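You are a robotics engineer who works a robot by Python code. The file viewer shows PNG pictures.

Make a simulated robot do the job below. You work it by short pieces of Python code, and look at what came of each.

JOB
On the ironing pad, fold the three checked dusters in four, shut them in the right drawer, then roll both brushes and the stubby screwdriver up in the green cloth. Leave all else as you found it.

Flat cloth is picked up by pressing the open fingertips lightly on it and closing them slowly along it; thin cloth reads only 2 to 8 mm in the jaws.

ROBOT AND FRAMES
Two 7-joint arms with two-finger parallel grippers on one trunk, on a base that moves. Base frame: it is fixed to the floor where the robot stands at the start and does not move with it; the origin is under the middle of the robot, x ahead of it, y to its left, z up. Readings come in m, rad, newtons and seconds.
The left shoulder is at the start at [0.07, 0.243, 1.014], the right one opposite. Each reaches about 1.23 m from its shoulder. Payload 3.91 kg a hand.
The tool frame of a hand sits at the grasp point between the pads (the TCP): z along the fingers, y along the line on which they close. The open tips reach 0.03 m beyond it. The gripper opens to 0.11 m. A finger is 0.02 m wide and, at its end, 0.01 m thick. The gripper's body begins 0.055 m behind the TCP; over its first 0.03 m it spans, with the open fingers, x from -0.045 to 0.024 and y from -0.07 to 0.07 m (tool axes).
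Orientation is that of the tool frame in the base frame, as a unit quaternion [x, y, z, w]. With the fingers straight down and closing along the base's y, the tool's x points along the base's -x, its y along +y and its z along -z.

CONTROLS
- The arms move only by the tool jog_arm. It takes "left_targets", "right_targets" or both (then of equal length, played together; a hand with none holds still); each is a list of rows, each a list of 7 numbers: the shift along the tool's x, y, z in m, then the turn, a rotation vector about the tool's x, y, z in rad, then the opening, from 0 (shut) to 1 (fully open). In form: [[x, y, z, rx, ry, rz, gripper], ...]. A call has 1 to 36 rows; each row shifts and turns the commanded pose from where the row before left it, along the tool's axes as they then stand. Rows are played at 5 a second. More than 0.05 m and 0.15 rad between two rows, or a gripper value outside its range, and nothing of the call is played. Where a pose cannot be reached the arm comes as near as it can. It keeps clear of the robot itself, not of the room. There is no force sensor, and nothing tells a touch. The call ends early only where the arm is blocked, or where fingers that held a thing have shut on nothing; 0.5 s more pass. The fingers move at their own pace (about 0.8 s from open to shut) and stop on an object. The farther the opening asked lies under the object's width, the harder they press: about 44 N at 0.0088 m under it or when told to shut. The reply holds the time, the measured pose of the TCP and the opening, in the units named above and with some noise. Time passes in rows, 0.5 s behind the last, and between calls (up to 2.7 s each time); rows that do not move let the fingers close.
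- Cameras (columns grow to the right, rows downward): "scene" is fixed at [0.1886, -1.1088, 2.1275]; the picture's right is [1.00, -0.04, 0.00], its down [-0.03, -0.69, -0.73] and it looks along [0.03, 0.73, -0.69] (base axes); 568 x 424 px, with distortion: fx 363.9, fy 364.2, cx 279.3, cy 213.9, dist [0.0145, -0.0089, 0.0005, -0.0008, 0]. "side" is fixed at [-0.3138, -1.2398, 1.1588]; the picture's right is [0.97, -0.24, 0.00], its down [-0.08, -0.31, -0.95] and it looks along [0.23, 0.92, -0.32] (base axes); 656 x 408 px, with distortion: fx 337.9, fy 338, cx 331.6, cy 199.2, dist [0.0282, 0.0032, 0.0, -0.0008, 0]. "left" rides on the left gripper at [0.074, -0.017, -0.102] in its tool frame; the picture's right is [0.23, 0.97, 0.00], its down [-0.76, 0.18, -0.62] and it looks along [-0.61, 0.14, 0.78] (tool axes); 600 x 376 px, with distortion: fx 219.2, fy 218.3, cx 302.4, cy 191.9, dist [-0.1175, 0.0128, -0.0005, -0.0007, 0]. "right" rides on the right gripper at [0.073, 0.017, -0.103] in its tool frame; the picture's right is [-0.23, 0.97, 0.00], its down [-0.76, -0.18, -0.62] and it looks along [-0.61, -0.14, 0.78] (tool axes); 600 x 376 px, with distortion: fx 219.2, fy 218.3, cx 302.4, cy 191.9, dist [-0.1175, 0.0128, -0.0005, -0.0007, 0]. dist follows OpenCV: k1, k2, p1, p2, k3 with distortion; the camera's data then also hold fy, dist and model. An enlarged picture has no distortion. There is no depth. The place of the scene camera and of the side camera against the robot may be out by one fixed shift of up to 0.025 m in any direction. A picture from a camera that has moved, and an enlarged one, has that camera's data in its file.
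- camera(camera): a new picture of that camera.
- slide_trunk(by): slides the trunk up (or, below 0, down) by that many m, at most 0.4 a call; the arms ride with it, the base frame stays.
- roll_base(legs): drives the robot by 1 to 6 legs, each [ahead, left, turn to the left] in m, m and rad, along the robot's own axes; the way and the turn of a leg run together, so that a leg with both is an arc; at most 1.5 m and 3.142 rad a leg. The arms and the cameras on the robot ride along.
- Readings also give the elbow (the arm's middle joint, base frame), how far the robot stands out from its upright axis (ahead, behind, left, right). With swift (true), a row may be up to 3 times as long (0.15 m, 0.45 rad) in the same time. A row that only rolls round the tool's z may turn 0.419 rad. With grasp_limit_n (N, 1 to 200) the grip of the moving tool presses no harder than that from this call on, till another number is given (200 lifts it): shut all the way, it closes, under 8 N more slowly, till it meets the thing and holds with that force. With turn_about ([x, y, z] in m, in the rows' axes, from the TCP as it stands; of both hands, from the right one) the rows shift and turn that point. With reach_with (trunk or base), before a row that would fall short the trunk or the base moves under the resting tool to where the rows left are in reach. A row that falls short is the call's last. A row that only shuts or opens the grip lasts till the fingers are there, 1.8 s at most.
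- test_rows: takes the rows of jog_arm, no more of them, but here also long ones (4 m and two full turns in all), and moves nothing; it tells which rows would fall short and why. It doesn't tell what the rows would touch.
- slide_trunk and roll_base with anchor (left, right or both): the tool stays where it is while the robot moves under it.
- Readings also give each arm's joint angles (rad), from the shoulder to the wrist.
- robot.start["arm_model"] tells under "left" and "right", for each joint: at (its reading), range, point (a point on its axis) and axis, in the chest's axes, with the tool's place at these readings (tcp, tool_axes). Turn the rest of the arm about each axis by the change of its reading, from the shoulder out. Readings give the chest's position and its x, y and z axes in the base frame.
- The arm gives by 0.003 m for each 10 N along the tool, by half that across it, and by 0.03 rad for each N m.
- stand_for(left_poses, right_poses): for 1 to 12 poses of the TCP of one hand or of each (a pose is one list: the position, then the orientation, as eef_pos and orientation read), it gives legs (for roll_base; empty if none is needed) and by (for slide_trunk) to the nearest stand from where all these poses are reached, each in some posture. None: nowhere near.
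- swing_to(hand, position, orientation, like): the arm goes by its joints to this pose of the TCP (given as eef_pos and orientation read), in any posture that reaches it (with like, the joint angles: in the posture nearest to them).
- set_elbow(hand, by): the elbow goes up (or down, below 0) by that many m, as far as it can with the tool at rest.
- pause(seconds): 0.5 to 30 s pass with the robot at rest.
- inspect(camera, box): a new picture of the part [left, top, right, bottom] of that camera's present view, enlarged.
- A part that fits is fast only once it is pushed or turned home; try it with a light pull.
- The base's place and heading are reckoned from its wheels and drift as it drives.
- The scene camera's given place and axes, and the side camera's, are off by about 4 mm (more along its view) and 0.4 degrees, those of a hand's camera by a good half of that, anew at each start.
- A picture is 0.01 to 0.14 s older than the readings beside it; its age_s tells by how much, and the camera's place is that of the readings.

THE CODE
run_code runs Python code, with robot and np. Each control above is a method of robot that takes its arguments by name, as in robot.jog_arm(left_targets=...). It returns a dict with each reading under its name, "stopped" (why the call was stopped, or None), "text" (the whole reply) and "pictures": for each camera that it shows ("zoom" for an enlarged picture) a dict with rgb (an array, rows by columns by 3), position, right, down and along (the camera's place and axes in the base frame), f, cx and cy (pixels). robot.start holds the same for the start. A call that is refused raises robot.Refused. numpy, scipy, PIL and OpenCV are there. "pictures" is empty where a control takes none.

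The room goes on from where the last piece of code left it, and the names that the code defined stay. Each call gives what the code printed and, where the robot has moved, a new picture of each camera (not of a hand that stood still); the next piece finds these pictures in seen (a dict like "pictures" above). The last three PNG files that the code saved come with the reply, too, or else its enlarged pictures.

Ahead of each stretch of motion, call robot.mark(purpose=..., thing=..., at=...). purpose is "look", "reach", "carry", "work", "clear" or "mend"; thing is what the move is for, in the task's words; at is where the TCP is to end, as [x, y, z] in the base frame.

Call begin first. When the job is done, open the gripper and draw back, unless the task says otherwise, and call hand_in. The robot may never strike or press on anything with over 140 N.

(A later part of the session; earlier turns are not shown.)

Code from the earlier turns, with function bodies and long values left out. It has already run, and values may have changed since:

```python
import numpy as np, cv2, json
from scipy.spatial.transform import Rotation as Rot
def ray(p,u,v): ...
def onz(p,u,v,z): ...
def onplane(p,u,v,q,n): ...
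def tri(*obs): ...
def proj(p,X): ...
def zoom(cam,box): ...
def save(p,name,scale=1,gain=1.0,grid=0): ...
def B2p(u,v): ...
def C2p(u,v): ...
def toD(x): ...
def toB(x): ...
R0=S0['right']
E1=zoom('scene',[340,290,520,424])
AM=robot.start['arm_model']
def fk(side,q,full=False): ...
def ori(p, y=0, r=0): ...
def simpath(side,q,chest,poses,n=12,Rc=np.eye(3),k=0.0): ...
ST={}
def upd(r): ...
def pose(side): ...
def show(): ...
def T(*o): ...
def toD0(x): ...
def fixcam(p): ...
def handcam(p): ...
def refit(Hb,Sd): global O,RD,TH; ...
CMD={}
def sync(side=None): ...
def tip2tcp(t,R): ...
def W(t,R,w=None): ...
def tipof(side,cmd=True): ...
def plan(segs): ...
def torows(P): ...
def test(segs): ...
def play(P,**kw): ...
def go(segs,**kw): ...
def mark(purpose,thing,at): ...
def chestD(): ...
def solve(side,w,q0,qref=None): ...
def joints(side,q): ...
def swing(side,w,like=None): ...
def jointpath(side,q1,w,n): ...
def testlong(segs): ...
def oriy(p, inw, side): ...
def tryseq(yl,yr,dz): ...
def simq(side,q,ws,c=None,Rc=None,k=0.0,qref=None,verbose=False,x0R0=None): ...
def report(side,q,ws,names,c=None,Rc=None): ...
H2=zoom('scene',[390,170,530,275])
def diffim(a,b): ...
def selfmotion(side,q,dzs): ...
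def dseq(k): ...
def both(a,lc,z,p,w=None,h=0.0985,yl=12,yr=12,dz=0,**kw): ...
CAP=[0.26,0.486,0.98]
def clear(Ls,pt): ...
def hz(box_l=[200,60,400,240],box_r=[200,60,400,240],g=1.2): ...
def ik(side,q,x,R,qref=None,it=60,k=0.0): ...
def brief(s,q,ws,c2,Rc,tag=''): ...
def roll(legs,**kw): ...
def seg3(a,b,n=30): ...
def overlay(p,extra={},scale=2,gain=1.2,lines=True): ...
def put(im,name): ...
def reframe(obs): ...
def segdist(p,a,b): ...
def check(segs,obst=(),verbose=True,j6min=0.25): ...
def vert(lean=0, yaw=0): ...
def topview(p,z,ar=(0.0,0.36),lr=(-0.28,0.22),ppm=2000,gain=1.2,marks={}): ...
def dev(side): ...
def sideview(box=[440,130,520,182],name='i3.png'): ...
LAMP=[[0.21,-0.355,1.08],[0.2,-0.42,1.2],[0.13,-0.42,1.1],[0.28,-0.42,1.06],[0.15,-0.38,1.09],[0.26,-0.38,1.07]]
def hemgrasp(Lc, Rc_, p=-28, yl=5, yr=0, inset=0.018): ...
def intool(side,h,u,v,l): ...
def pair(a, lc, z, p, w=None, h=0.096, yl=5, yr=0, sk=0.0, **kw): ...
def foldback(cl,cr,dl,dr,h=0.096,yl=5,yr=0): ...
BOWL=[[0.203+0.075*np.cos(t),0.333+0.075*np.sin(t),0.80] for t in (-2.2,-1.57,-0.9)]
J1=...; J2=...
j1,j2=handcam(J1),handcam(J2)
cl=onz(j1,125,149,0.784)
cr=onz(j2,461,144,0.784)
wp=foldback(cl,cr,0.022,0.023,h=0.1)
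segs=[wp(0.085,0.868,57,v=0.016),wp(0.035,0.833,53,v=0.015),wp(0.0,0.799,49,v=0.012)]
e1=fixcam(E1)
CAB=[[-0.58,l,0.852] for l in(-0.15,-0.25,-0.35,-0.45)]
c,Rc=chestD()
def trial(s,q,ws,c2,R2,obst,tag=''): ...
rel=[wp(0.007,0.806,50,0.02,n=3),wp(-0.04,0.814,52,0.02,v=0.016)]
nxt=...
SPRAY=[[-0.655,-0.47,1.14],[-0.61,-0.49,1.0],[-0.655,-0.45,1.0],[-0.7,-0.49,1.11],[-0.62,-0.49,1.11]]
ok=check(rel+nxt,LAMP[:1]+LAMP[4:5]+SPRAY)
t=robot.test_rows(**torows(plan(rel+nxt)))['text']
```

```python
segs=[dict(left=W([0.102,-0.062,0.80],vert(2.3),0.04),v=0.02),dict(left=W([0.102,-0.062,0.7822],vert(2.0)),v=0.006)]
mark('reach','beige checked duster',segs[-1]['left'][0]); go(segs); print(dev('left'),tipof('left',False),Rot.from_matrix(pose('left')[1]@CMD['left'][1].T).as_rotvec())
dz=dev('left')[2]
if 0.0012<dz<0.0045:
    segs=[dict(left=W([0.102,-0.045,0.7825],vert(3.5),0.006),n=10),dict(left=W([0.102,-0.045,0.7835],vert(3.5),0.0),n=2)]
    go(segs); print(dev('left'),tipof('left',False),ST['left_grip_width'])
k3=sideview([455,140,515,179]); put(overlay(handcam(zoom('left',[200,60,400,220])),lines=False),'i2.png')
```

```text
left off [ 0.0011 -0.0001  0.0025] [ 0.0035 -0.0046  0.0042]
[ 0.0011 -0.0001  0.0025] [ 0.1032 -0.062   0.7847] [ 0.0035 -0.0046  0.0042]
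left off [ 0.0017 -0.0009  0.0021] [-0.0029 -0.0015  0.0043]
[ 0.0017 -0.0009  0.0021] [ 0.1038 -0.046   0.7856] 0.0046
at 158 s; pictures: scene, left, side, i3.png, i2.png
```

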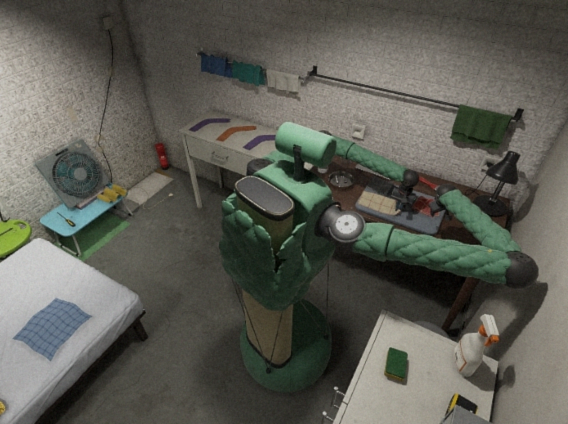

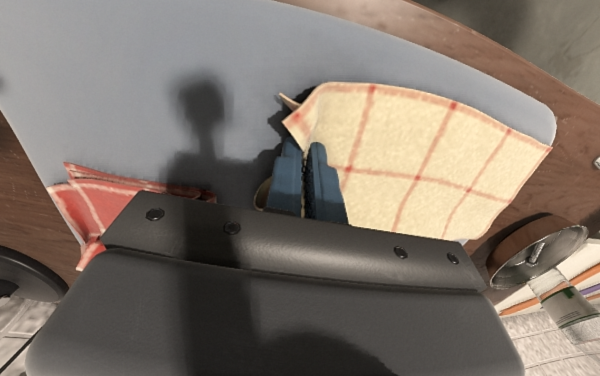

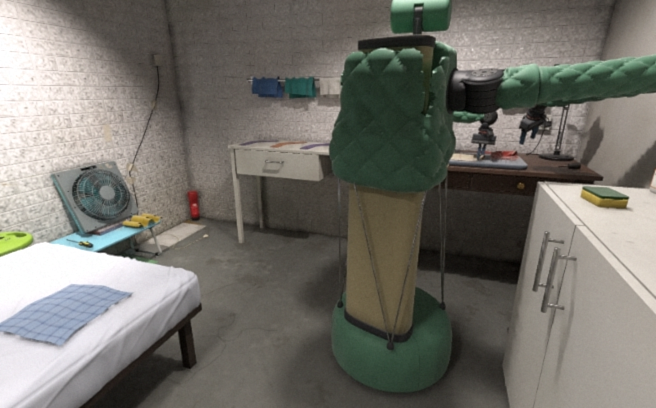

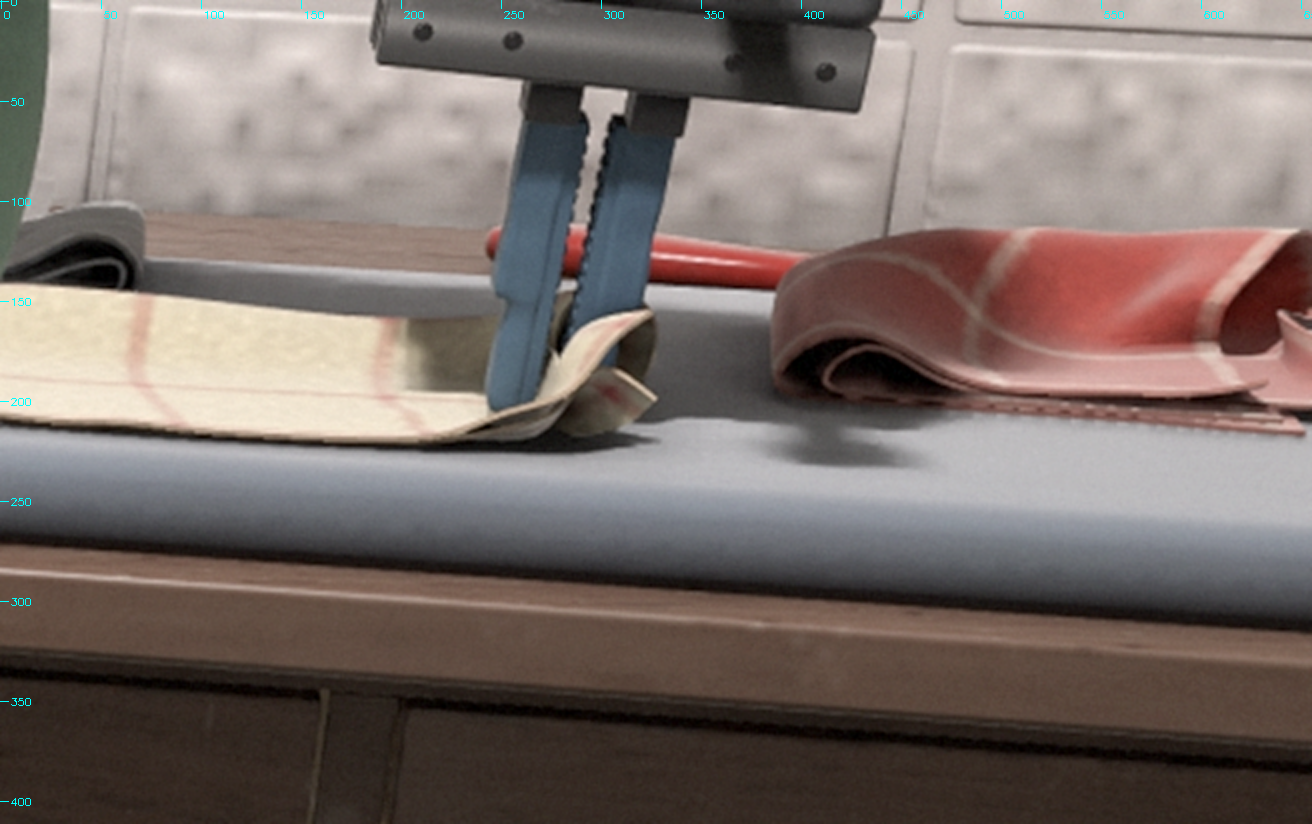

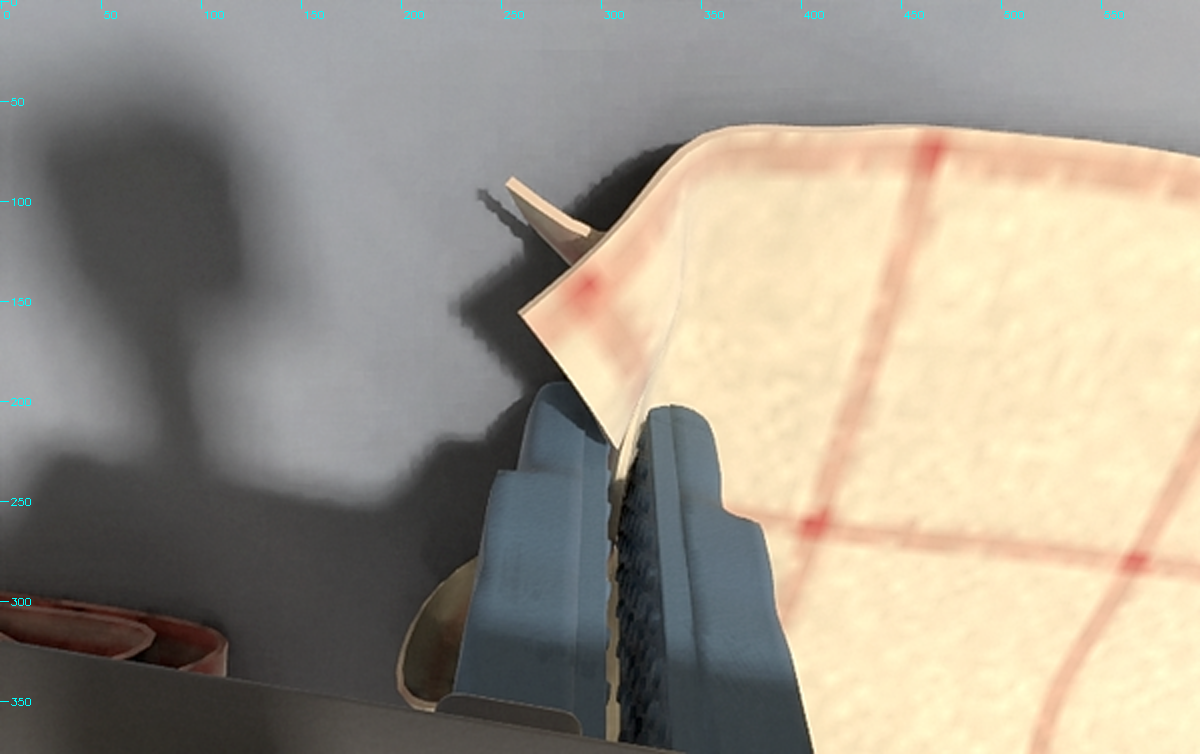

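```python
fo=[dict(left=W([0.103,l,z],vert(le),0.0),v=0.016) for l,z,le in((-0.034,0.82,0),(-0.003,0.85,-6),(0.04,0.866,-17),(0.085,0.852,-28),(0.115,0.825,-37),(0.13,0.803,-42))]
if check(fo,[CAP]+BOWL):
    mark('work','beige checked duster',fo[-1]['left'][0]); go(fo); show()
    s_=fixcam(zoom('scene',[340,175,410,228])); h=handcam(zoom('left',[170,20,450,220])); put(overlay(s_,lines=False),'i1.png'); put(overlay(h,lines=False),'i2.png')
```

```text
l rows 19 lim j4 0.37 min|j6| 0.86 err 0.000 elb minz 0.98 minl 0.45 end [ 1.11  0.86 -1.38  2.14  1.29 -0.86  1.49] [0.03 0.77 0.98] clear [0.073, 0.039, 0.061, 0.107]
l tcp [0.1035 0.1505 0.8232] z [ 0.01 -0.67 -0.74] x [-1.   -0.01 -0.  ] w 0.004 elb [0.04 0.78 0.98] q [ 1.12  0.85 -1.4   2.14  1.26 -0.85  1.51]
r tcp [ 0.0476 -0.2408  0.9255] z [ 0.47  0.   -0.88] x [-0.62 -0.71 -0.33] w 0.0608 elb [-0.46 -0.51  1.19] q [ 1.93  1.24 -2.07  2.19  1.22 -1.    0.  ]
t 162.6 chest [-0.5193  0.2755  1.1361] head -14.948805169784052
at 163 s; pictures: scene, left, side, i1.png, i2.png
```

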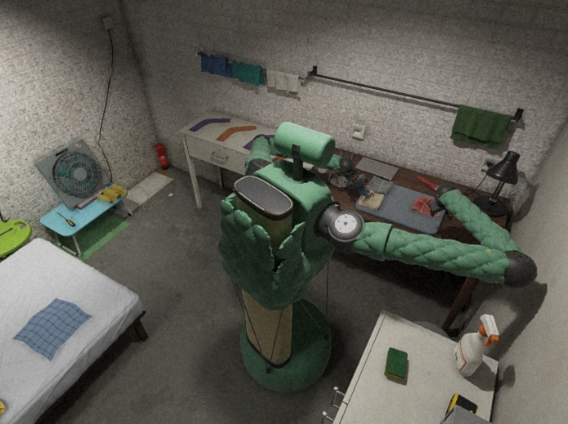

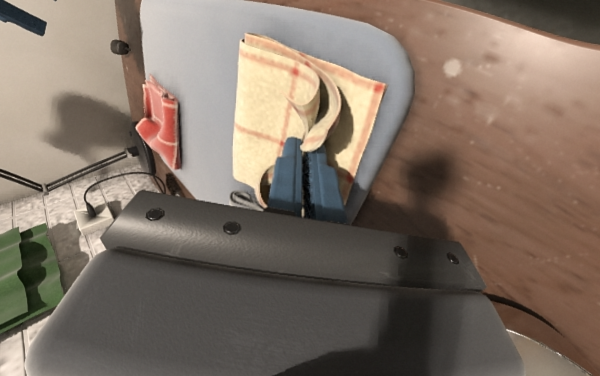

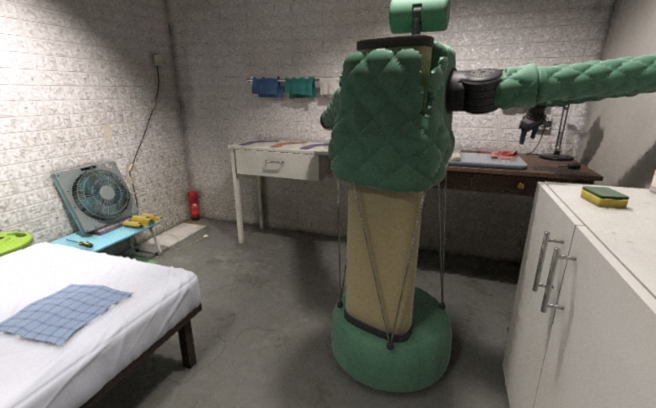

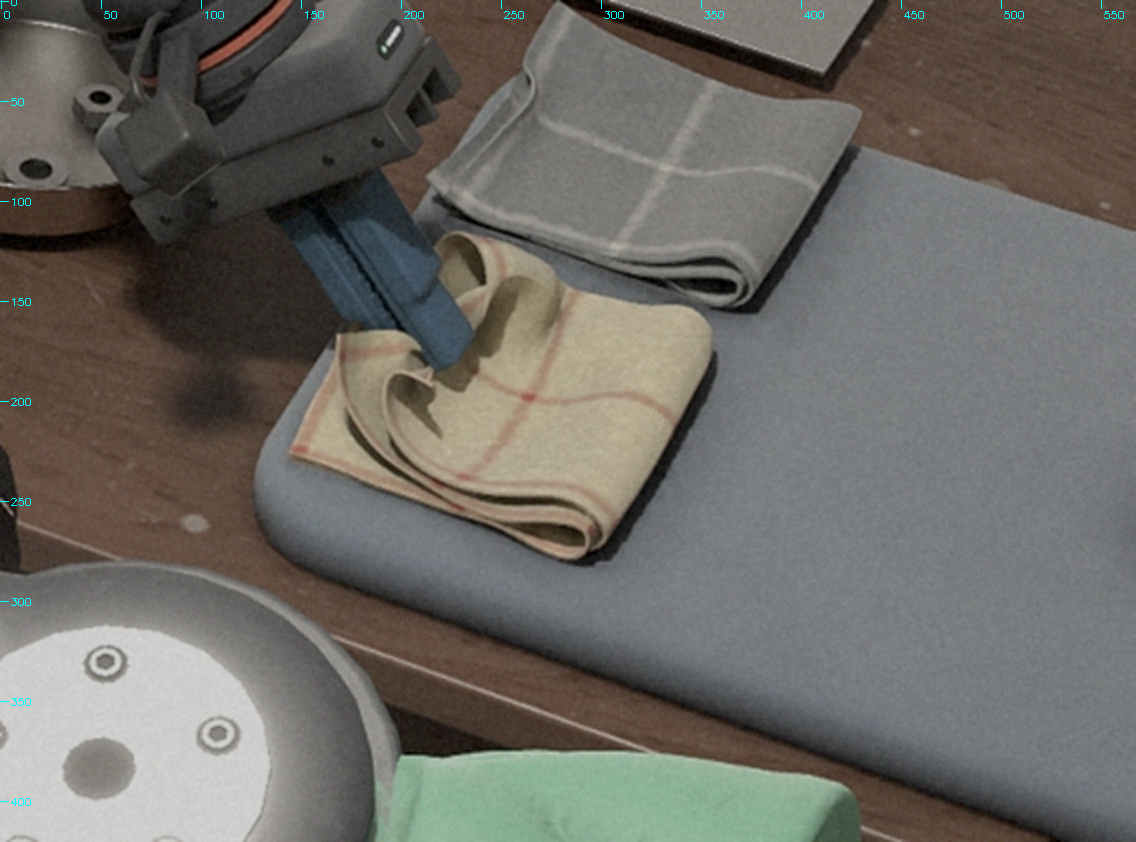

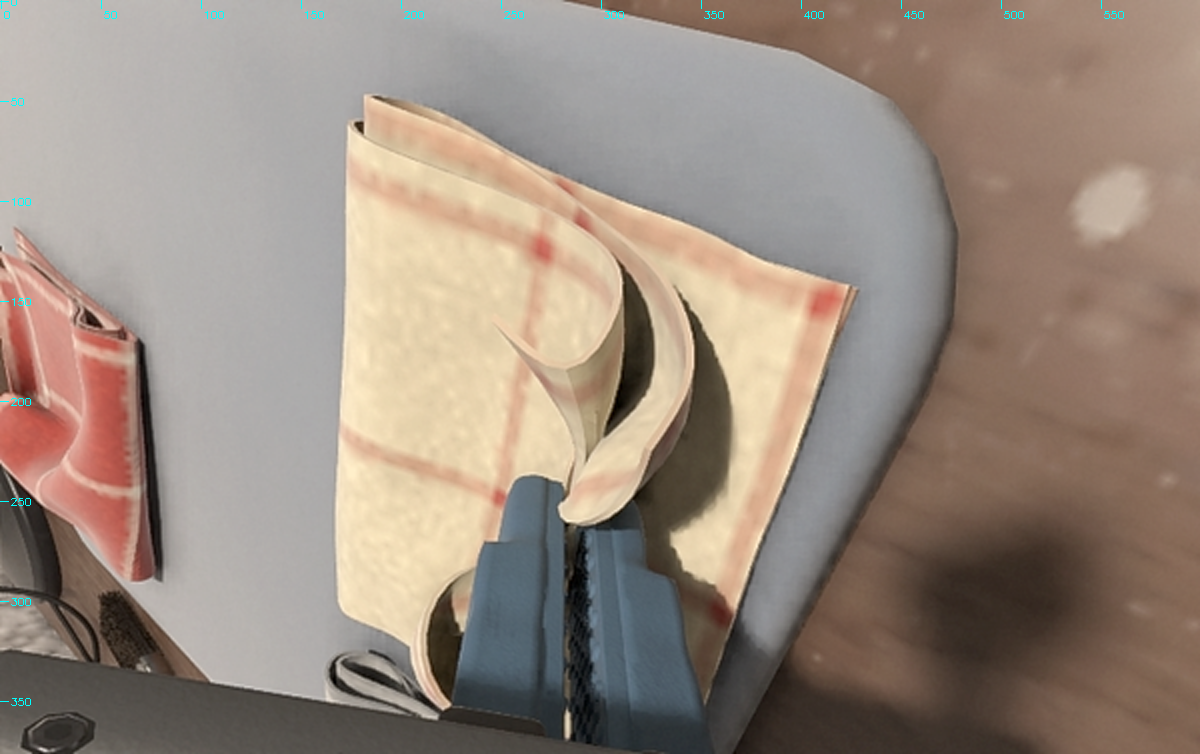

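```python
print('stripe',tri((h,270,123),(s_,232,238)),'mid',tri((h,250,248),(s_,263,198)),'bottom corner',tri((h,428,144),(s_,145,227)))
re_=[dict(left=W([0.103,0.120,0.813],vert(-42),0.032),n=4),dict(left=W([0.103,0.172,0.821],vert(-40),0.032),v=0.012),dict(left=W([0.10,0.165,0.88],vert(-18),0.045),v=0.025)]
if check(re_,[CAP]+BOWL):
    mark('clear','beige checked duster',re_[-1]['left'][0]); go(re_); show()
    put(overlay(fixcam(zoom('scene',[345,165,445,240])),lines=False),'i1.png'); put(overlay(handcam(zoom('left',[150,0,450,220])),lines=False),'i2.png')
```

```text
stripe (array([0.0513, 0.1122, 0.8013]), [0.0024, 0.0024]) mid (array([0.1038, 0.1093, 0.7979]), [0.0008, 0.0008]) bottom corner (array([0.0408, 0.1682, 0.794 ]), [0.0037, 0.0037])
l rows 12 lim j4 0.33 min|j6| 0.85 err 0.000 elb minz 0.98 minl 0.73 end [ 1.37  0.78 -1.43  2.16  1.43 -1.33  1.62] [0.08 0.73 1.06] clear [0.127, 0.04, 0.063, 0.109]
l tcp [0.1009 0.1734 0.9065] z [ 0.   -0.31 -0.95] x [-1. -0. -0.] w 0.0451 elb [0.08 0.74 1.06] q [ 1.36  0.78 -1.42  2.16  1.42 -1.34  1.63]
r tcp [ 0.0477 -0.2411  0.9257] z [ 0.47  0.   -0.88] x [-0.62 -0.71 -0.33] w 0.0608 elb [-0.46 -0.51  1.19] q [ 1.93  1.24 -2.07  2.19  1.22 -1.01  0.01]
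t 166.1 chest [-0.5191  0.2747  1.1362] head -14.948805169784052
at 166 s; pictures: scene, left, side, i1.png, i2.png
```

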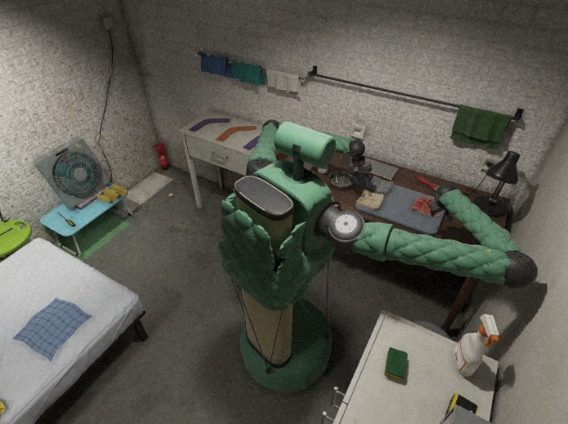

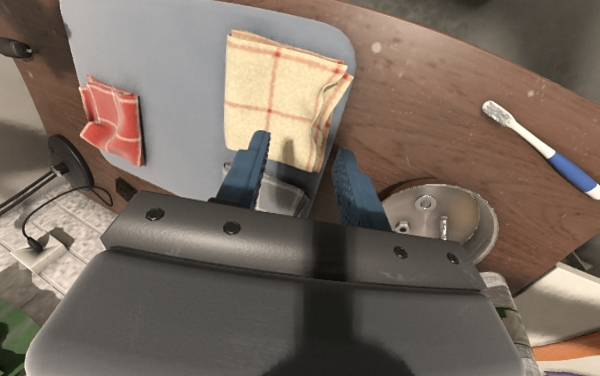

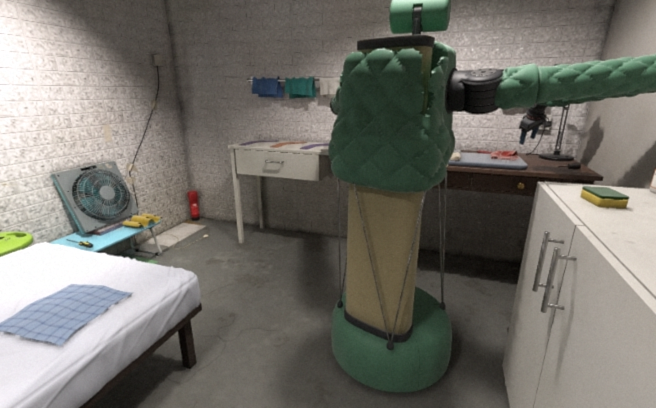

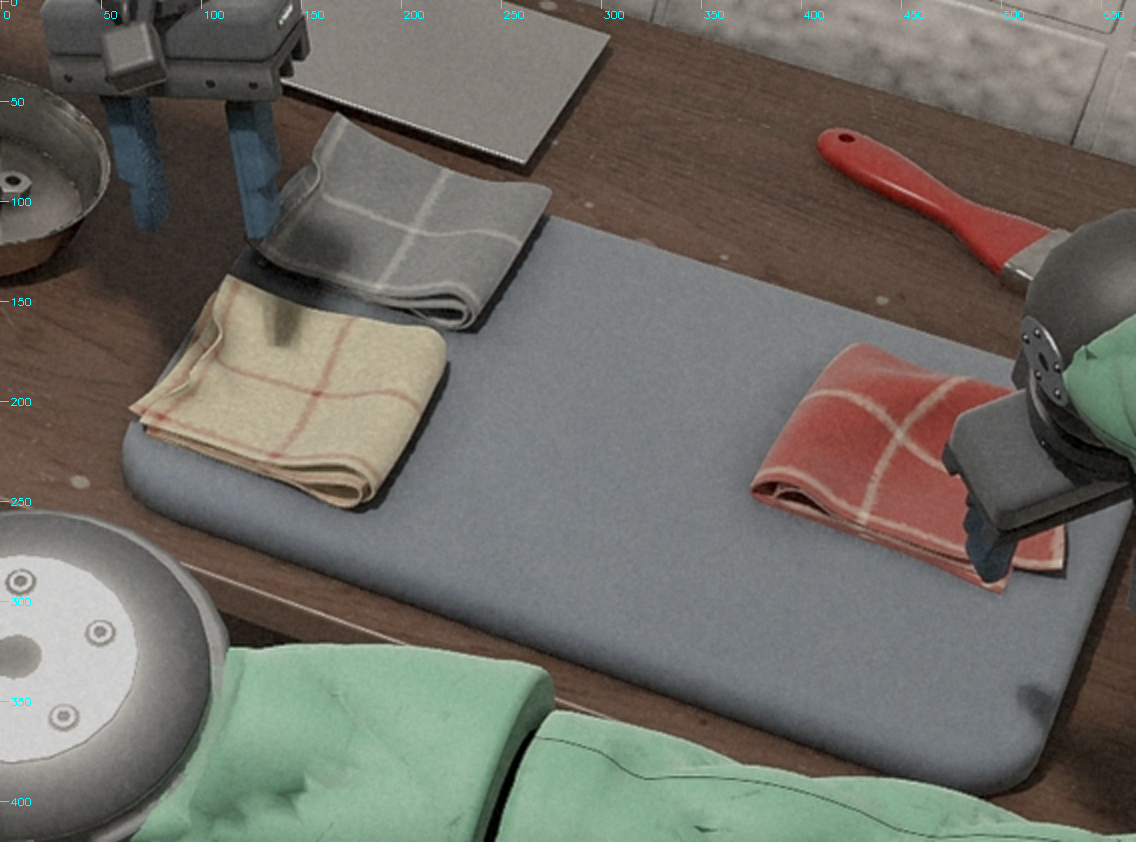

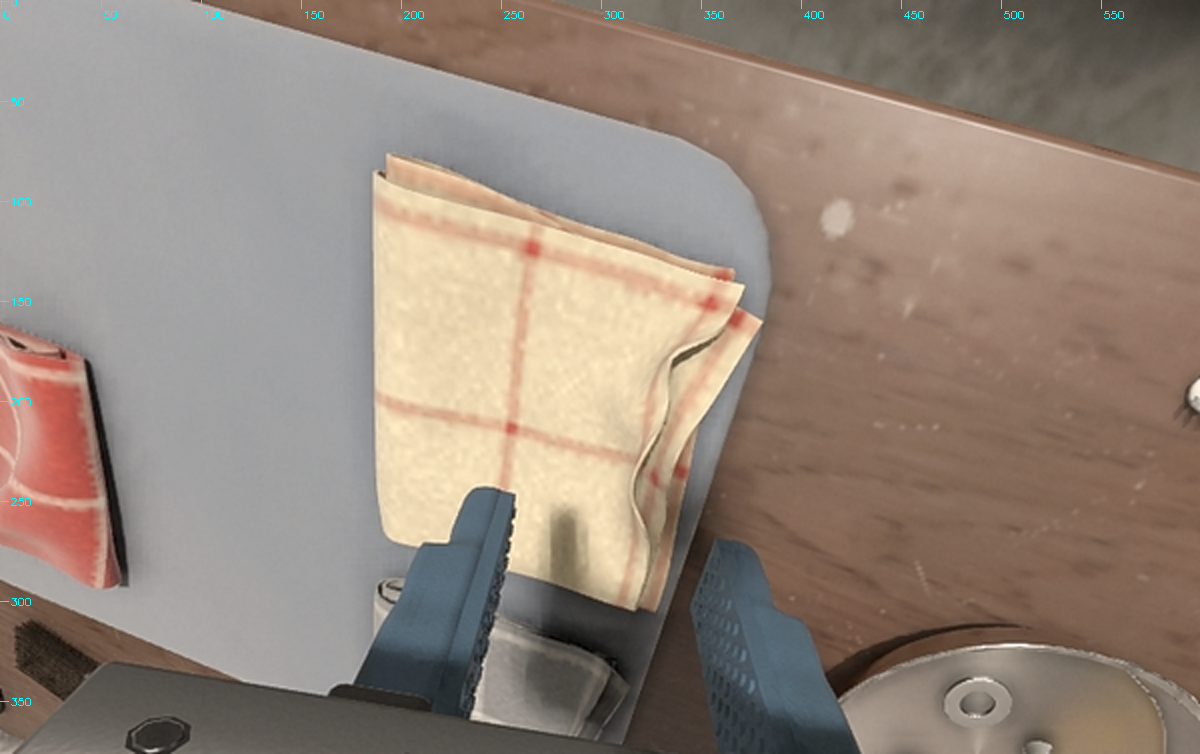

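```python
c,Rc=chestD()
for dz in (0.18,0.26):
    c2=c+[0,0,dz]; print('dz',dz); q=np.array(ST['right_joint angles'])
    q=trial('right',q,[CMD['right']],c2,Rc,SPRAY+CAB,'anchor')
    q=trial('right',q,[W([-0.05,-0.233,0.77],ori(45,0,-10)),W([0.03,-0.233,0.675],ori(33,0,0))],c2,Rc,SPRAY+CAB,'knob')
    for pe in (33,60):
        q1=trial('right',q,[W([-0.03,-0.233,0.675],ori(33,0,0)),W([-0.25,-0.233,0.675],ori(pe,0,0))],c2,Rc,SPRAY+CAB,'open%d'%pe)
    q=trial('right',q1,[W([-0.27,-0.233,0.8],ori(70,0,0)),W([0.21,-0.11,0.79],vert(0))],c2,Rc,SPRAY+CAB+LAMP,'red')
    for t in ([-0.08,-0.3,0.66],[-0.2,-0.3,0.66],[-0.08,-0.14,0.66],[-0.2,-0.14,0.66]):
        trial('right',q,[W([t[0],t[1]-0.07,0.85],vert(0)),W(t,vert(0))],c2,Rc,SPRAY+CAB+LAMP,'place')
    q=trial('left',np.array(ST['left_joint angles']),[CMD['left'],W([0.255,0.065,0.79],vert(0))],c2,Rc,[CAP],'grey')
    for t in ([-0.08,-0.3,0.66],[-0.08,-0.16,0.66],[-0.2,-0.16,0.66]):
        trial('left',q,[W([t[0],t[1]+0.07,0.85],vert(0)),W(t,vert(0))],c2,Rc,[CAP],'place')
N1=zoom('side',[480,160,560,212]); N2=zoom('scene',[395,222,465,275]); put(overlay(fixcam(N1),lines=False,gain=1.5),'i1.png'); put(overlay(fixcam(N2),lines=False,gain=1.6),'i2.png')
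```

```text
dz 0.18
anchor   r lim j4 0.33 min|j6| 0.79 err 0.000 minl -0.51 minz 1.32 clear 0.227 [ 1.67  1.15 -2.16  2.08  0.9  -0.79  0.19] [-0.4  -0.5   1.32]
knob     r lim j4 0.37 min|j6| 0.62 err 0.000 minl -0.51 minz 1.12 clear 0.084 [ 0.81  1.1  -1.74  1.84 -0.58 -0.62  1.93] [-0.45 -0.47  1.12]
open33   r lim j4 0.43 min|j6| 0.64 err 0.000 minl -0.50 minz 1.12 clear 0.002 [ 0.52  1.37 -1.83  2.09 -1.09 -0.83  2.22] [-0.6  -0.5   1.19]
open60   r lim j4 0.32 min|j6| 0.64 err 0.000 minl -0.51 minz 1.12 clear 0.036 [ 0.83  1.41 -1.97  2.19 -0.14 -0.65  1.51] [-0.58 -0.51  1.22]
red      r lim j4 0.10 min|j6| 0.66 err 0.000 minl -0.51 minz 1.18 clear 0.047 [ 1.28  0.65 -1.72  1.52  1.34 -1.24  0.67] [-0.18 -0.37  1.18]
place    r lim j4 0.55 min|j6| 0.94 err 0.000 minl -0.52 minz 1.19 clear 0.112 [ 1.09  1.14 -1.86  1.81  1.13 -0.94  0.59] [-0.43 -0.49  1.19]
place    r lim j4 0.37 min|j6| 0.88 err 0.000 minl -0.52 minz 1.18 clear 0.080 [ 1.06  1.3  -1.95  1.98  0.98 -0.88  0.68] [-0.51 -0.51  1.22]
place    r lim j4 0.36 min|j6| 1.05 err 0.000 minl -0.51 minz 1.15 clear 0.139 [ 1.07  0.98 -1.88  1.96  0.96 -1.05  0.93] [-0.36 -0.46  1.15]
place    r lim j4 0.16 min|j6| 1.03 err 0.000 minl -0.51 minz 1.16 clear 0.096 [ 1.    1.11 -1.95  2.14  0.78 -1.03  1.05] [-0.43 -0.49  1.16]
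grey     l lim j4 0.36 min|j6| 1.16 err 0.000 minl 0.53 minz 1.14 clear 0.126 [ 1.22  0.38 -1.63  1.41  1.27 -1.33  1.34] [0.11 0.53 1.14]
place    l lim j2 0.05 min|j6| 1.28 err 0.000 minl 0.17 minz 1.04 clear 0.136 [ 0.99 -0.36 -1.78  0.95  1.11 -1.28  1.69] [-0.06  0.17  1.04]
place    l lim j2 0.34 min|j6| 1.32 err 0.000 minl 0.31 minz 1.02 clear 0.135 [ 1.01 -0.07 -1.8   1.39  1.04 -1.32  1.85] [0.02 0.31 1.02]
place    l lim j2 0.28 min|j6| 1.34 err 0.000 minl 0.29 minz 1.00 clear 0.132 [ 0.96 -0.12 -1.86  1.5   0.96 -1.37  2.04] [-0.01  0.29  1.  ]
dz 0.26
anchor   r lim j4 0.33 min|j6| 0.71 err 0.000 minl -0.51 minz 1.37 clear 0.280 [ 1.54  1.09 -2.17  2.    0.75 -0.71  0.3 ] [-0.38 -0.5   1.37]
knob     r lim j3 0.42 min|j6| 0.56 err 0.000 minl -0.50 minz 1.13 clear 0.094 [ 0.61  1.01 -1.57  1.68 -0.72 -0.56  1.99] [-0.46 -0.44  1.13]
open33   r lim j4 0.60 min|j6| 0.58 err 0.000 minl -0.48 minz 1.14 clear 0.011 [ 0.3   1.26 -1.63  1.91 -1.17 -0.8   2.28] [-0.6  -0.48  1.2 ]
open60   r lim j4 0.48 min|j6| 0.58 err 0.000 minl -0.49 minz 1.14 clear 0.051 [ 0.62  1.3  -1.83  2.03 -0.25 -0.62  1.6 ] [-0.56 -0.49  1.24]
red      r lim j4 0.23 min|j6| 0.63 err 0.000 minl -0.51 minz 1.21 clear 0.077 [ 1.17  0.6  -1.7   1.41  1.28 -1.18  0.63] [-0.18 -0.35  1.21]
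place    r lim j4 0.64 min|j6| 0.86 err 0.000 minl -0.51 minz 1.22 clear 0.112 [ 0.97  1.05 -1.83  1.67  1.09 -0.86  0.58] [-0.4  -0.47  1.22]
place    r lim j4 0.47 min|j6| 0.79 err 0.000 minl -0.51 minz 1.22 clear 0.122 [ 0.92  1.2  -1.9   1.84  0.93 -0.79  0.7 ] [-0.48 -0.49  1.25]
place    r lim j4 0.45 min|j6| 0.98 err 0.000 minl -0.50 minz 1.18 clear 0.144 [ 0.95  0.91 -1.85  1.81  0.91 -0.98  0.91] [-0.35 -0.44  1.18]
place    r lim j4 0.26 min|j6| 0.96 err 0.000 minl -0.51 minz 1.19 clear 0.137 [ 0.87  1.04 -1.91  1.99  0.72 -0.96  1.04] [-0.42 -0.47  1.19]
grey     l lim j4 0.36 min|j6| 1.07 err 0.000 minl 0.51 minz 1.18 clear 0.154 [ 1.14  0.33 -1.66  1.31  1.23 -1.25  1.3 ] [0.1  0.51 1.18]
place    l lim j2 0.03 min|j6| 1.22 err 0.049 minl 0.17 minz 1.04 clear 0.170 [ 0.76 -0.37 -1.51  0.74  0.77 -1.31  1.53] [-0.13  0.18  1.04]
place    l lim j2 0.30 min|j6| 1.23 err 0.000 minl 0.30 minz 1.06 clear 0.168 [ 0.92 -0.1  -1.82  1.23  0.98 -1.23  1.78] [-0.02  0.3   1.06]
place    l lim j2 0.26 min|j6| 1.26 err 0.000 minl 0.29 minz 1.04 clear 0.167 [ 0.86 -0.14 -1.88  1.36  0.89 -1.29  1.97] [-0.04  0.29  1.04]
at 166 s; pictures: i1.png, i2.png
```

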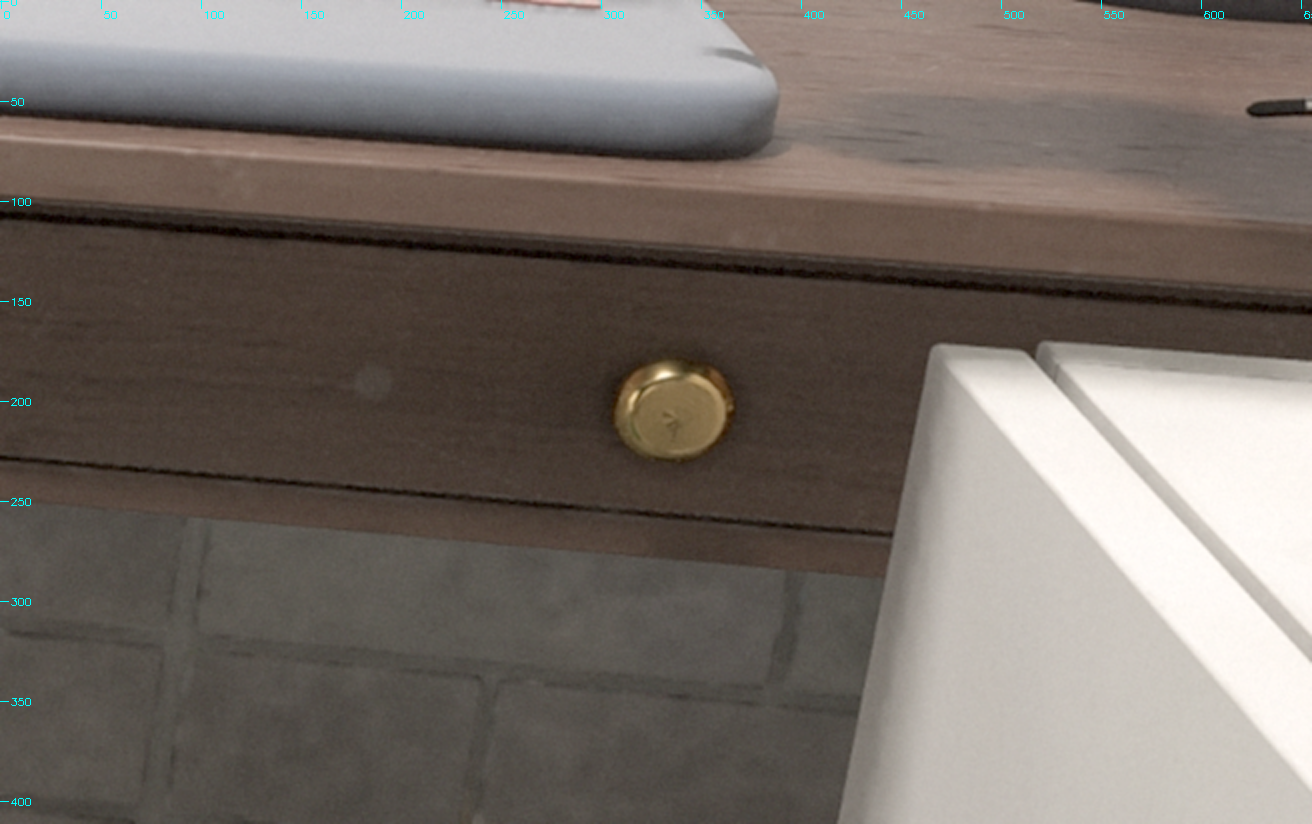

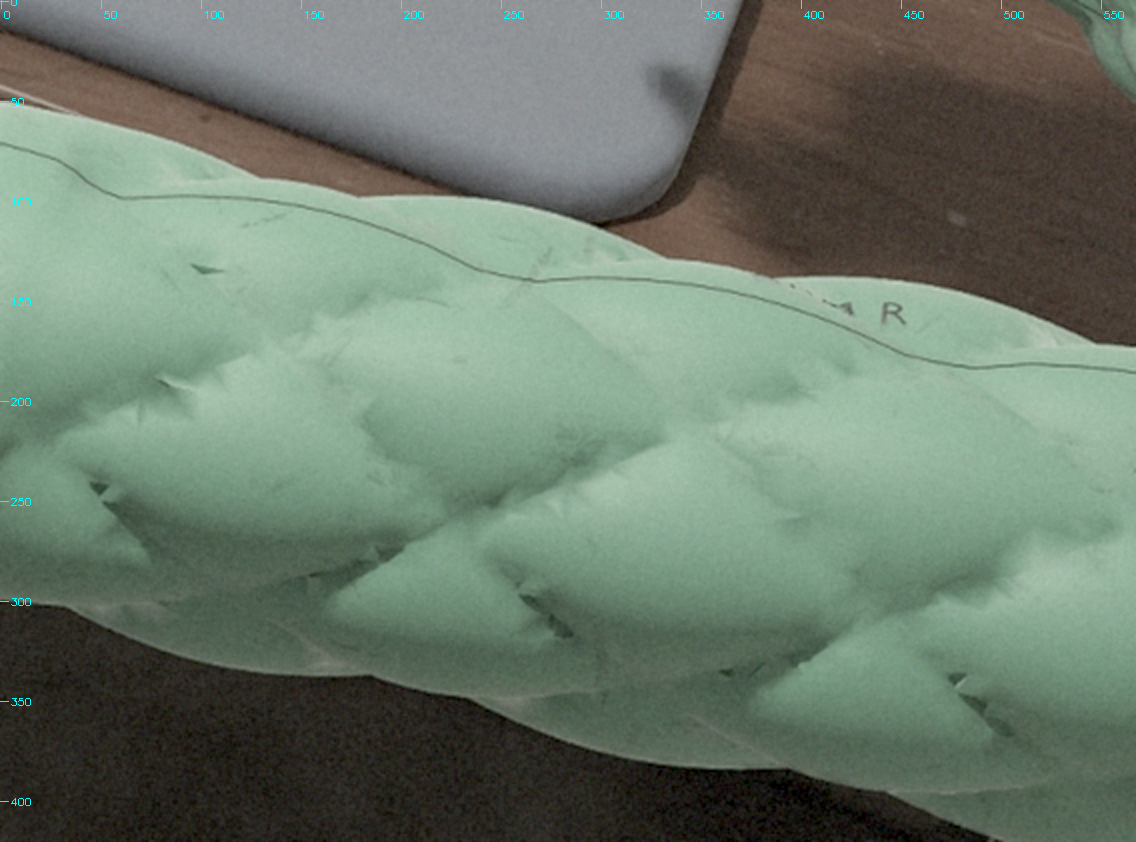

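```python
r0=fixcam(R0); print('wall foot',onz(r0,257,128,0),onz(r0,290,142,0),onz(r0,370,171,0))
mark('reach','right drawer',[-0.07,-0.233,0.74])
r=upd(robot.slide_trunk(by=0.25,anchor='both')); print([dev(s) for s in('left','right')]); show()
segs=[dict(right=W([-0.045,-0.235,0.83],ori(52,0,-20),0.06),v=0.035),dict(right=W([-0.05,-0.233,0.725],ori(33,0,0),0.06),v=0.03)]
if max(np.linalg.norm(dev(s)) for s in CMD)<0.006 and check(segs,SPRAY[:2]+[[0,-0.233,0.756],[0,-0.28,0.756],[0,-0.19,0.756]]):
    mark('reach','right drawer',segs[-1]['right'][0]); go(segs); show()
    h=handcam(zoom('right',[200,40,400,220])); put(overlay(h,{'k':[0.01,-0.2334,0.682]},gain=1.6),'i1.png')
```

```text
wall foot [-0.5854 -0.5863  0.    ] [-0.4023 -0.6085  0.    ] [ 0.0927 -0.6325  0.    ]
[array([ 0.0003, -0.001 , -0.0033]), array([ 0.002 , -0.0011, -0.0014])]
l tcp [0.1003 0.1733 0.9052] z [ 0.   -0.31 -0.95] x [-1. -0. -0.] w 0.0451 elb [0.05 0.72 1.19] q [ 1.09  0.74 -1.6   1.99  1.09 -1.08  1.56]
r tcp [ 0.0479 -0.2411  0.9251] z [ 0.47  0.   -0.88] x [-0.62 -0.71 -0.33] w 0.0608 elb [-0.39 -0.5   1.36] q [ 1.55  1.12 -2.16  2.03  0.75 -0.72  0.28]
t 170.6 chest [-0.5168  0.2739  1.3879] head -14.948805169784052
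r rows 8 lim j4 0.38 min|j6| 0.62 err 0.000 elb minz 1.19 minl -0.51 end [ 0.67  1.17 -1.71  1.91 -0.75 -0.67  2.01] [-0.5  -0.48  1.19] clear [0.088, 0.148, 0.043, 0.04, 0.045]
l tcp [0.1005 0.1732 0.906 ] z [ 0.   -0.31 -0.95] x [-1. -0. -0.] w 0.0451 elb [0.05 0.72 1.19] q [ 1.1   0.74 -1.6   1.99  1.09 -1.08  1.56]
r tcp [-0.0737 -0.2349  0.741 ] z [ 0.84  0.   -0.54] x [-0.54 -0.01 -0.84] w 0.0608 elb [-0.51 -0.48  1.19] q [ 0.66  1.18 -1.69  1.91 -0.75 -0.66  2.01]
t 173.1 chest [-0.5185  0.274   1.3864] head -14.948805169784052
at 173 s; pictures: scene, right, side, i1.png
```

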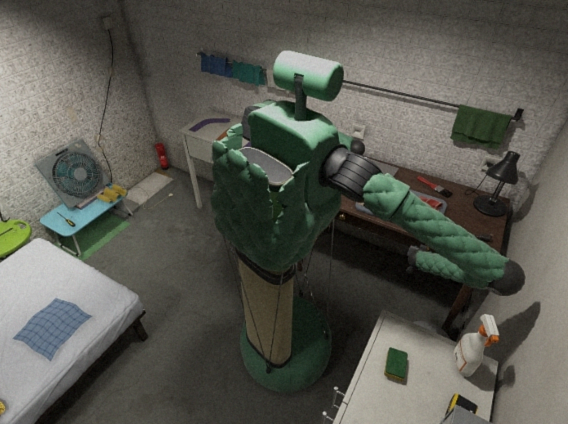

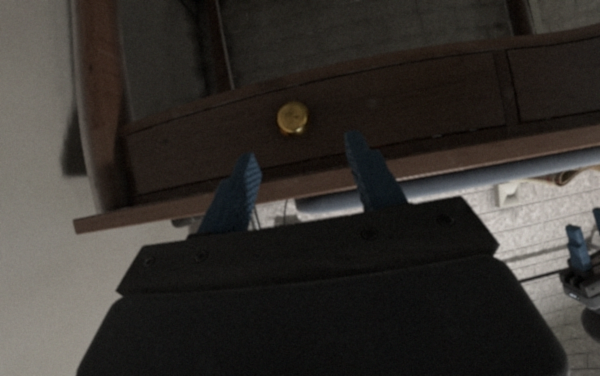

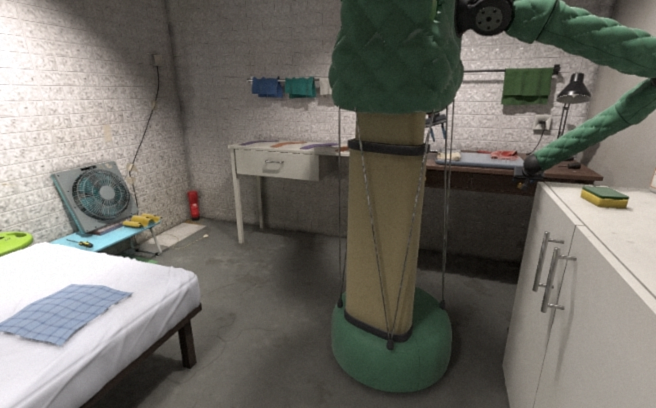

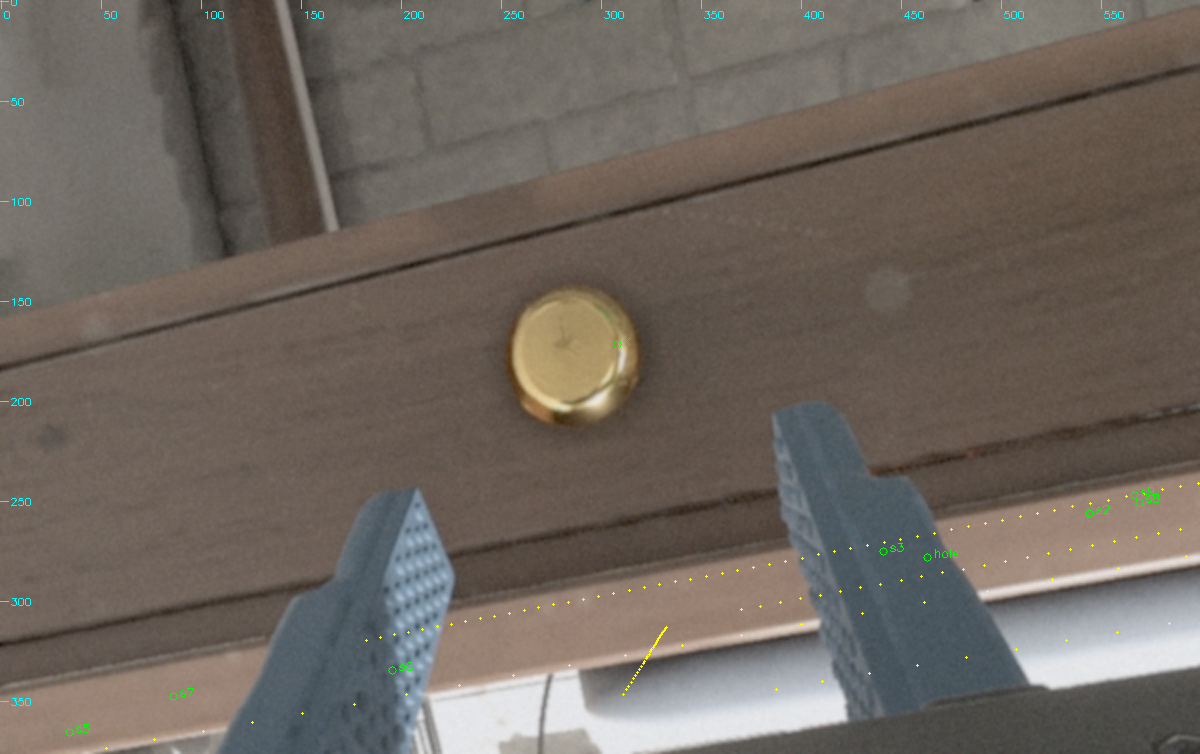

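```python
n1=fixcam(N1); n1['position']=n1['position']+np.array([0,-0.008,0])
print(h['f'],[onplane(h,282,172,[a,0,0],[1,0,0]) for a in (0.0,0.01,0.02)])
print(tri((h,282,172),(n1,338,209)), 'spot',tri((h,443,144),(n1,186,191)))
h2=fixcam(H2); print('scene+side',tri((h2,145,312),(fixcam(N1),338,209)))
print('head width',np.linalg.norm(onplane(h,254,178,[0.016,0,0],[1,0,0])-onplane(h,319,178,[0.016,0,0],[1,0,0])))
sr=handcam(seen['right']); print('drawer front',[onplane(sr,u,v,[0.038,0,0],[1,0,0]) for u,v in [(493,52),(506,123),(128,135),(135,193)]])
```

```text
420.6 [array([ 0.    , -0.2447,  0.6821]), array([ 0.01  , -0.2459,  0.6794]), array([ 0.02  , -0.2472,  0.6767])]
(array([ 0.0471, -0.2507,  0.6693]), [0.0002, 0.0002]) spot (array([ 0.0479, -0.1605,  0.6736]), [0.0006, 0.0006])
scene+side (array([ 0.015 , -0.2342,  0.6779]), [0.0018, 0.0018])
head width 0.03310832288024598
drawer front [array([ 0.038 , -0.0199,  0.6429]), array([ 0.038 , -0.0211,  0.7213]), array([ 0.038 , -0.4638,  0.6417]), array([ 0.038 , -0.4718,  0.7178])]
at 173 s; pictures: none, as the robot has not moved
```

```python
x,R=pose('right'); w=ST['right_grip_width']/2
print(proj(h,[x+R@[sx*0.009,sy*w,0.03] for sy in(-1,1) for sx in(1,-1)]),'seen (207,244),(226,288),(386,207),(395,245)')
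```

```text
[[218.5236 249.0044]
 [235.3151 289.9318]
 [390.6776 211.82  ]
 [395.9973 257.8156]] seen (207,244),(226,288),(386,207),(395,245)
at 173 s; pictures: none, as the robot has not moved
```

```python
KN=np.array([0.019,-0.243,0.681])
def kn(a,p,w=None,**kw):
    R=ori(p,0,0); return dict(right=W(np.array([a,KN[1],KN[2]])+0.012*R[:,2],R,w),**kw)
segs=[dict(right=W([-0.005,-0.243,0.696],ori(33,0,0),0.055),v=0.025),kn(KN[0],33,0.055,v=0.014),kn(KN[0],33,0.0,n=1)]
if check(segs,SPRAY[:2]):
    mark('reach','right drawer',segs[-1]['right'][0]); go(segs); print(dev('right'),ST['right_grip_width'])
    h=handcam(zoom('right',[200,60,400,220])); put(overlay(h,lines=False,gain=1.6),'i1.png')
```

```text
r rows 7 lim j4 0.64 min|j6| 0.58 err 0.000 elb minz 1.15 minl -0.48 end [ 0.69  1.04 -1.67  1.7  -0.72 -0.58  2.03] [-0.45 -0.46  1.15] clear [0.091, 0.141]
[ 0.002  -0.0001 -0.0006] 0.0341
at 175 s; pictures: scene, right, side, i1.png
```

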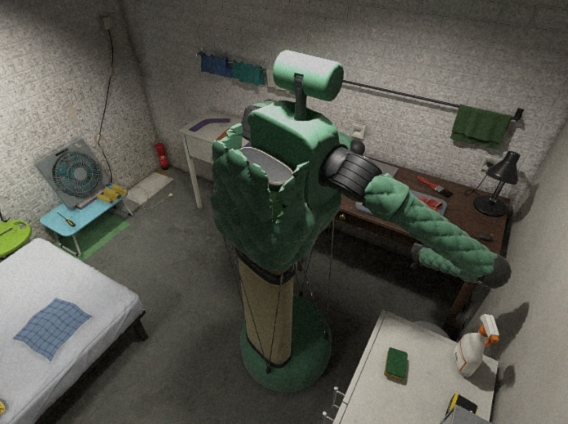

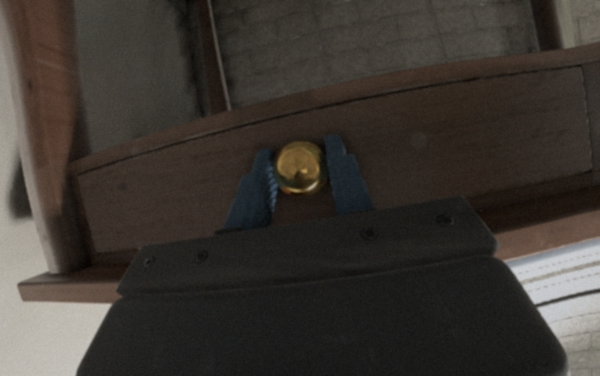

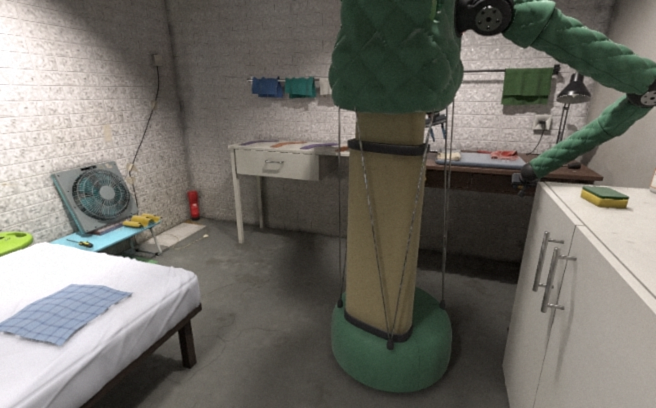

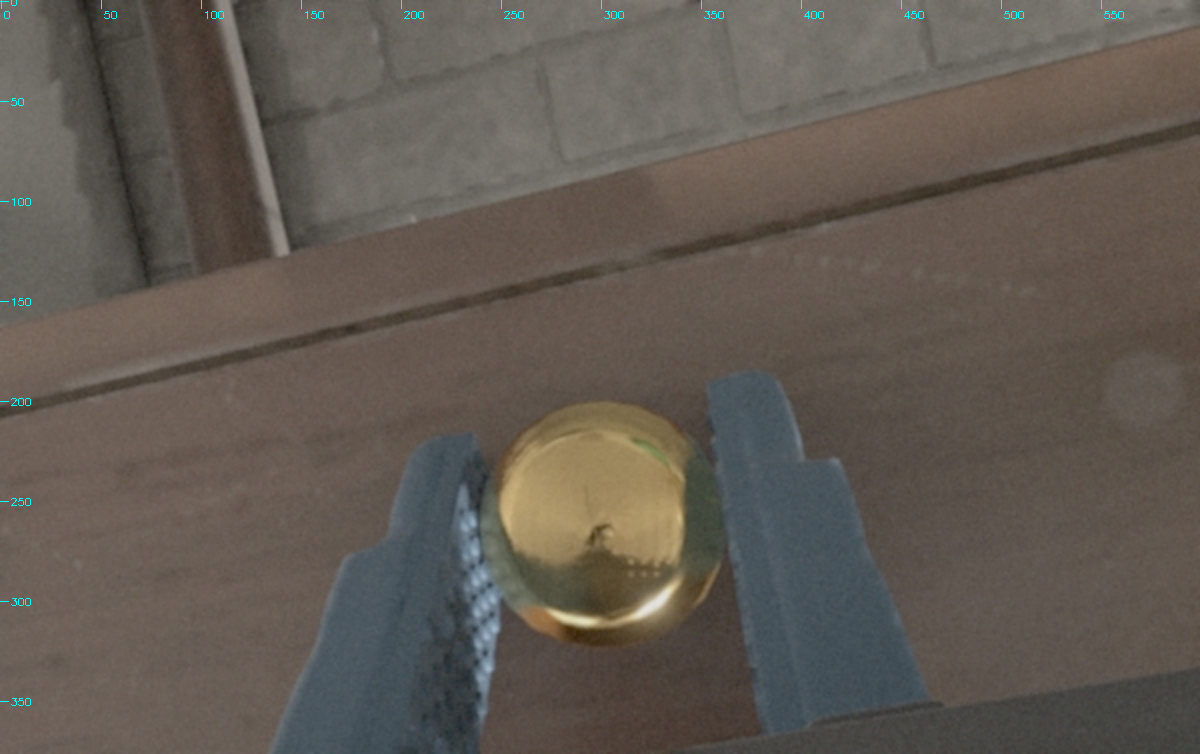

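```python
x,R=pose('right'); o,d=ray(h,301+8,261+6); pk=o+d*h['f']*0.0345/122*1.0; print('knob in tool',R.T@(pk-x), R.T@(onplane(h,301+8,261+6,x,R[:,0])-x))
segs=[kn(KN[0]-0.02,33,0.0,v=0.007),kn(KN[0]-0.07,33,0.0,v=0.014)]
mark('work','right drawer',segs[-1]['right'][0]); go(segs); print(dev('right'),ST['right_grip_width']); show()
```

```text
knob in tool [ 0.0004 -0.0001  0.0114] [ 0.     -0.0002  0.0121]
right off [ 0.0085 -0.0008 -0.0006] [ 0.0029 -0.007   0.0049]
[ 0.0085 -0.0008 -0.0006] 0.0341
l tcp [0.1005 0.1734 0.9063] z [ 0.   -0.31 -0.95] x [-1. -0. -0.] w 0.0451 elb [0.05 0.73 1.19] q [ 1.1   0.74 -1.6   2.    1.09 -1.08  1.57]
r tcp [-0.0576 -0.2438  0.6902] z [ 0.84  0.01 -0.54] x [-0.54 -0.   -0.84] w 0.0341 elb [-0.49 -0.46  1.16] q [ 0.6   1.1  -1.64  1.78 -0.85 -0.62  2.1 ]
t 177.2 chest [-0.5165  0.2739  1.3862] head -14.948805169784052
at 177 s; pictures: scene, right, side
```

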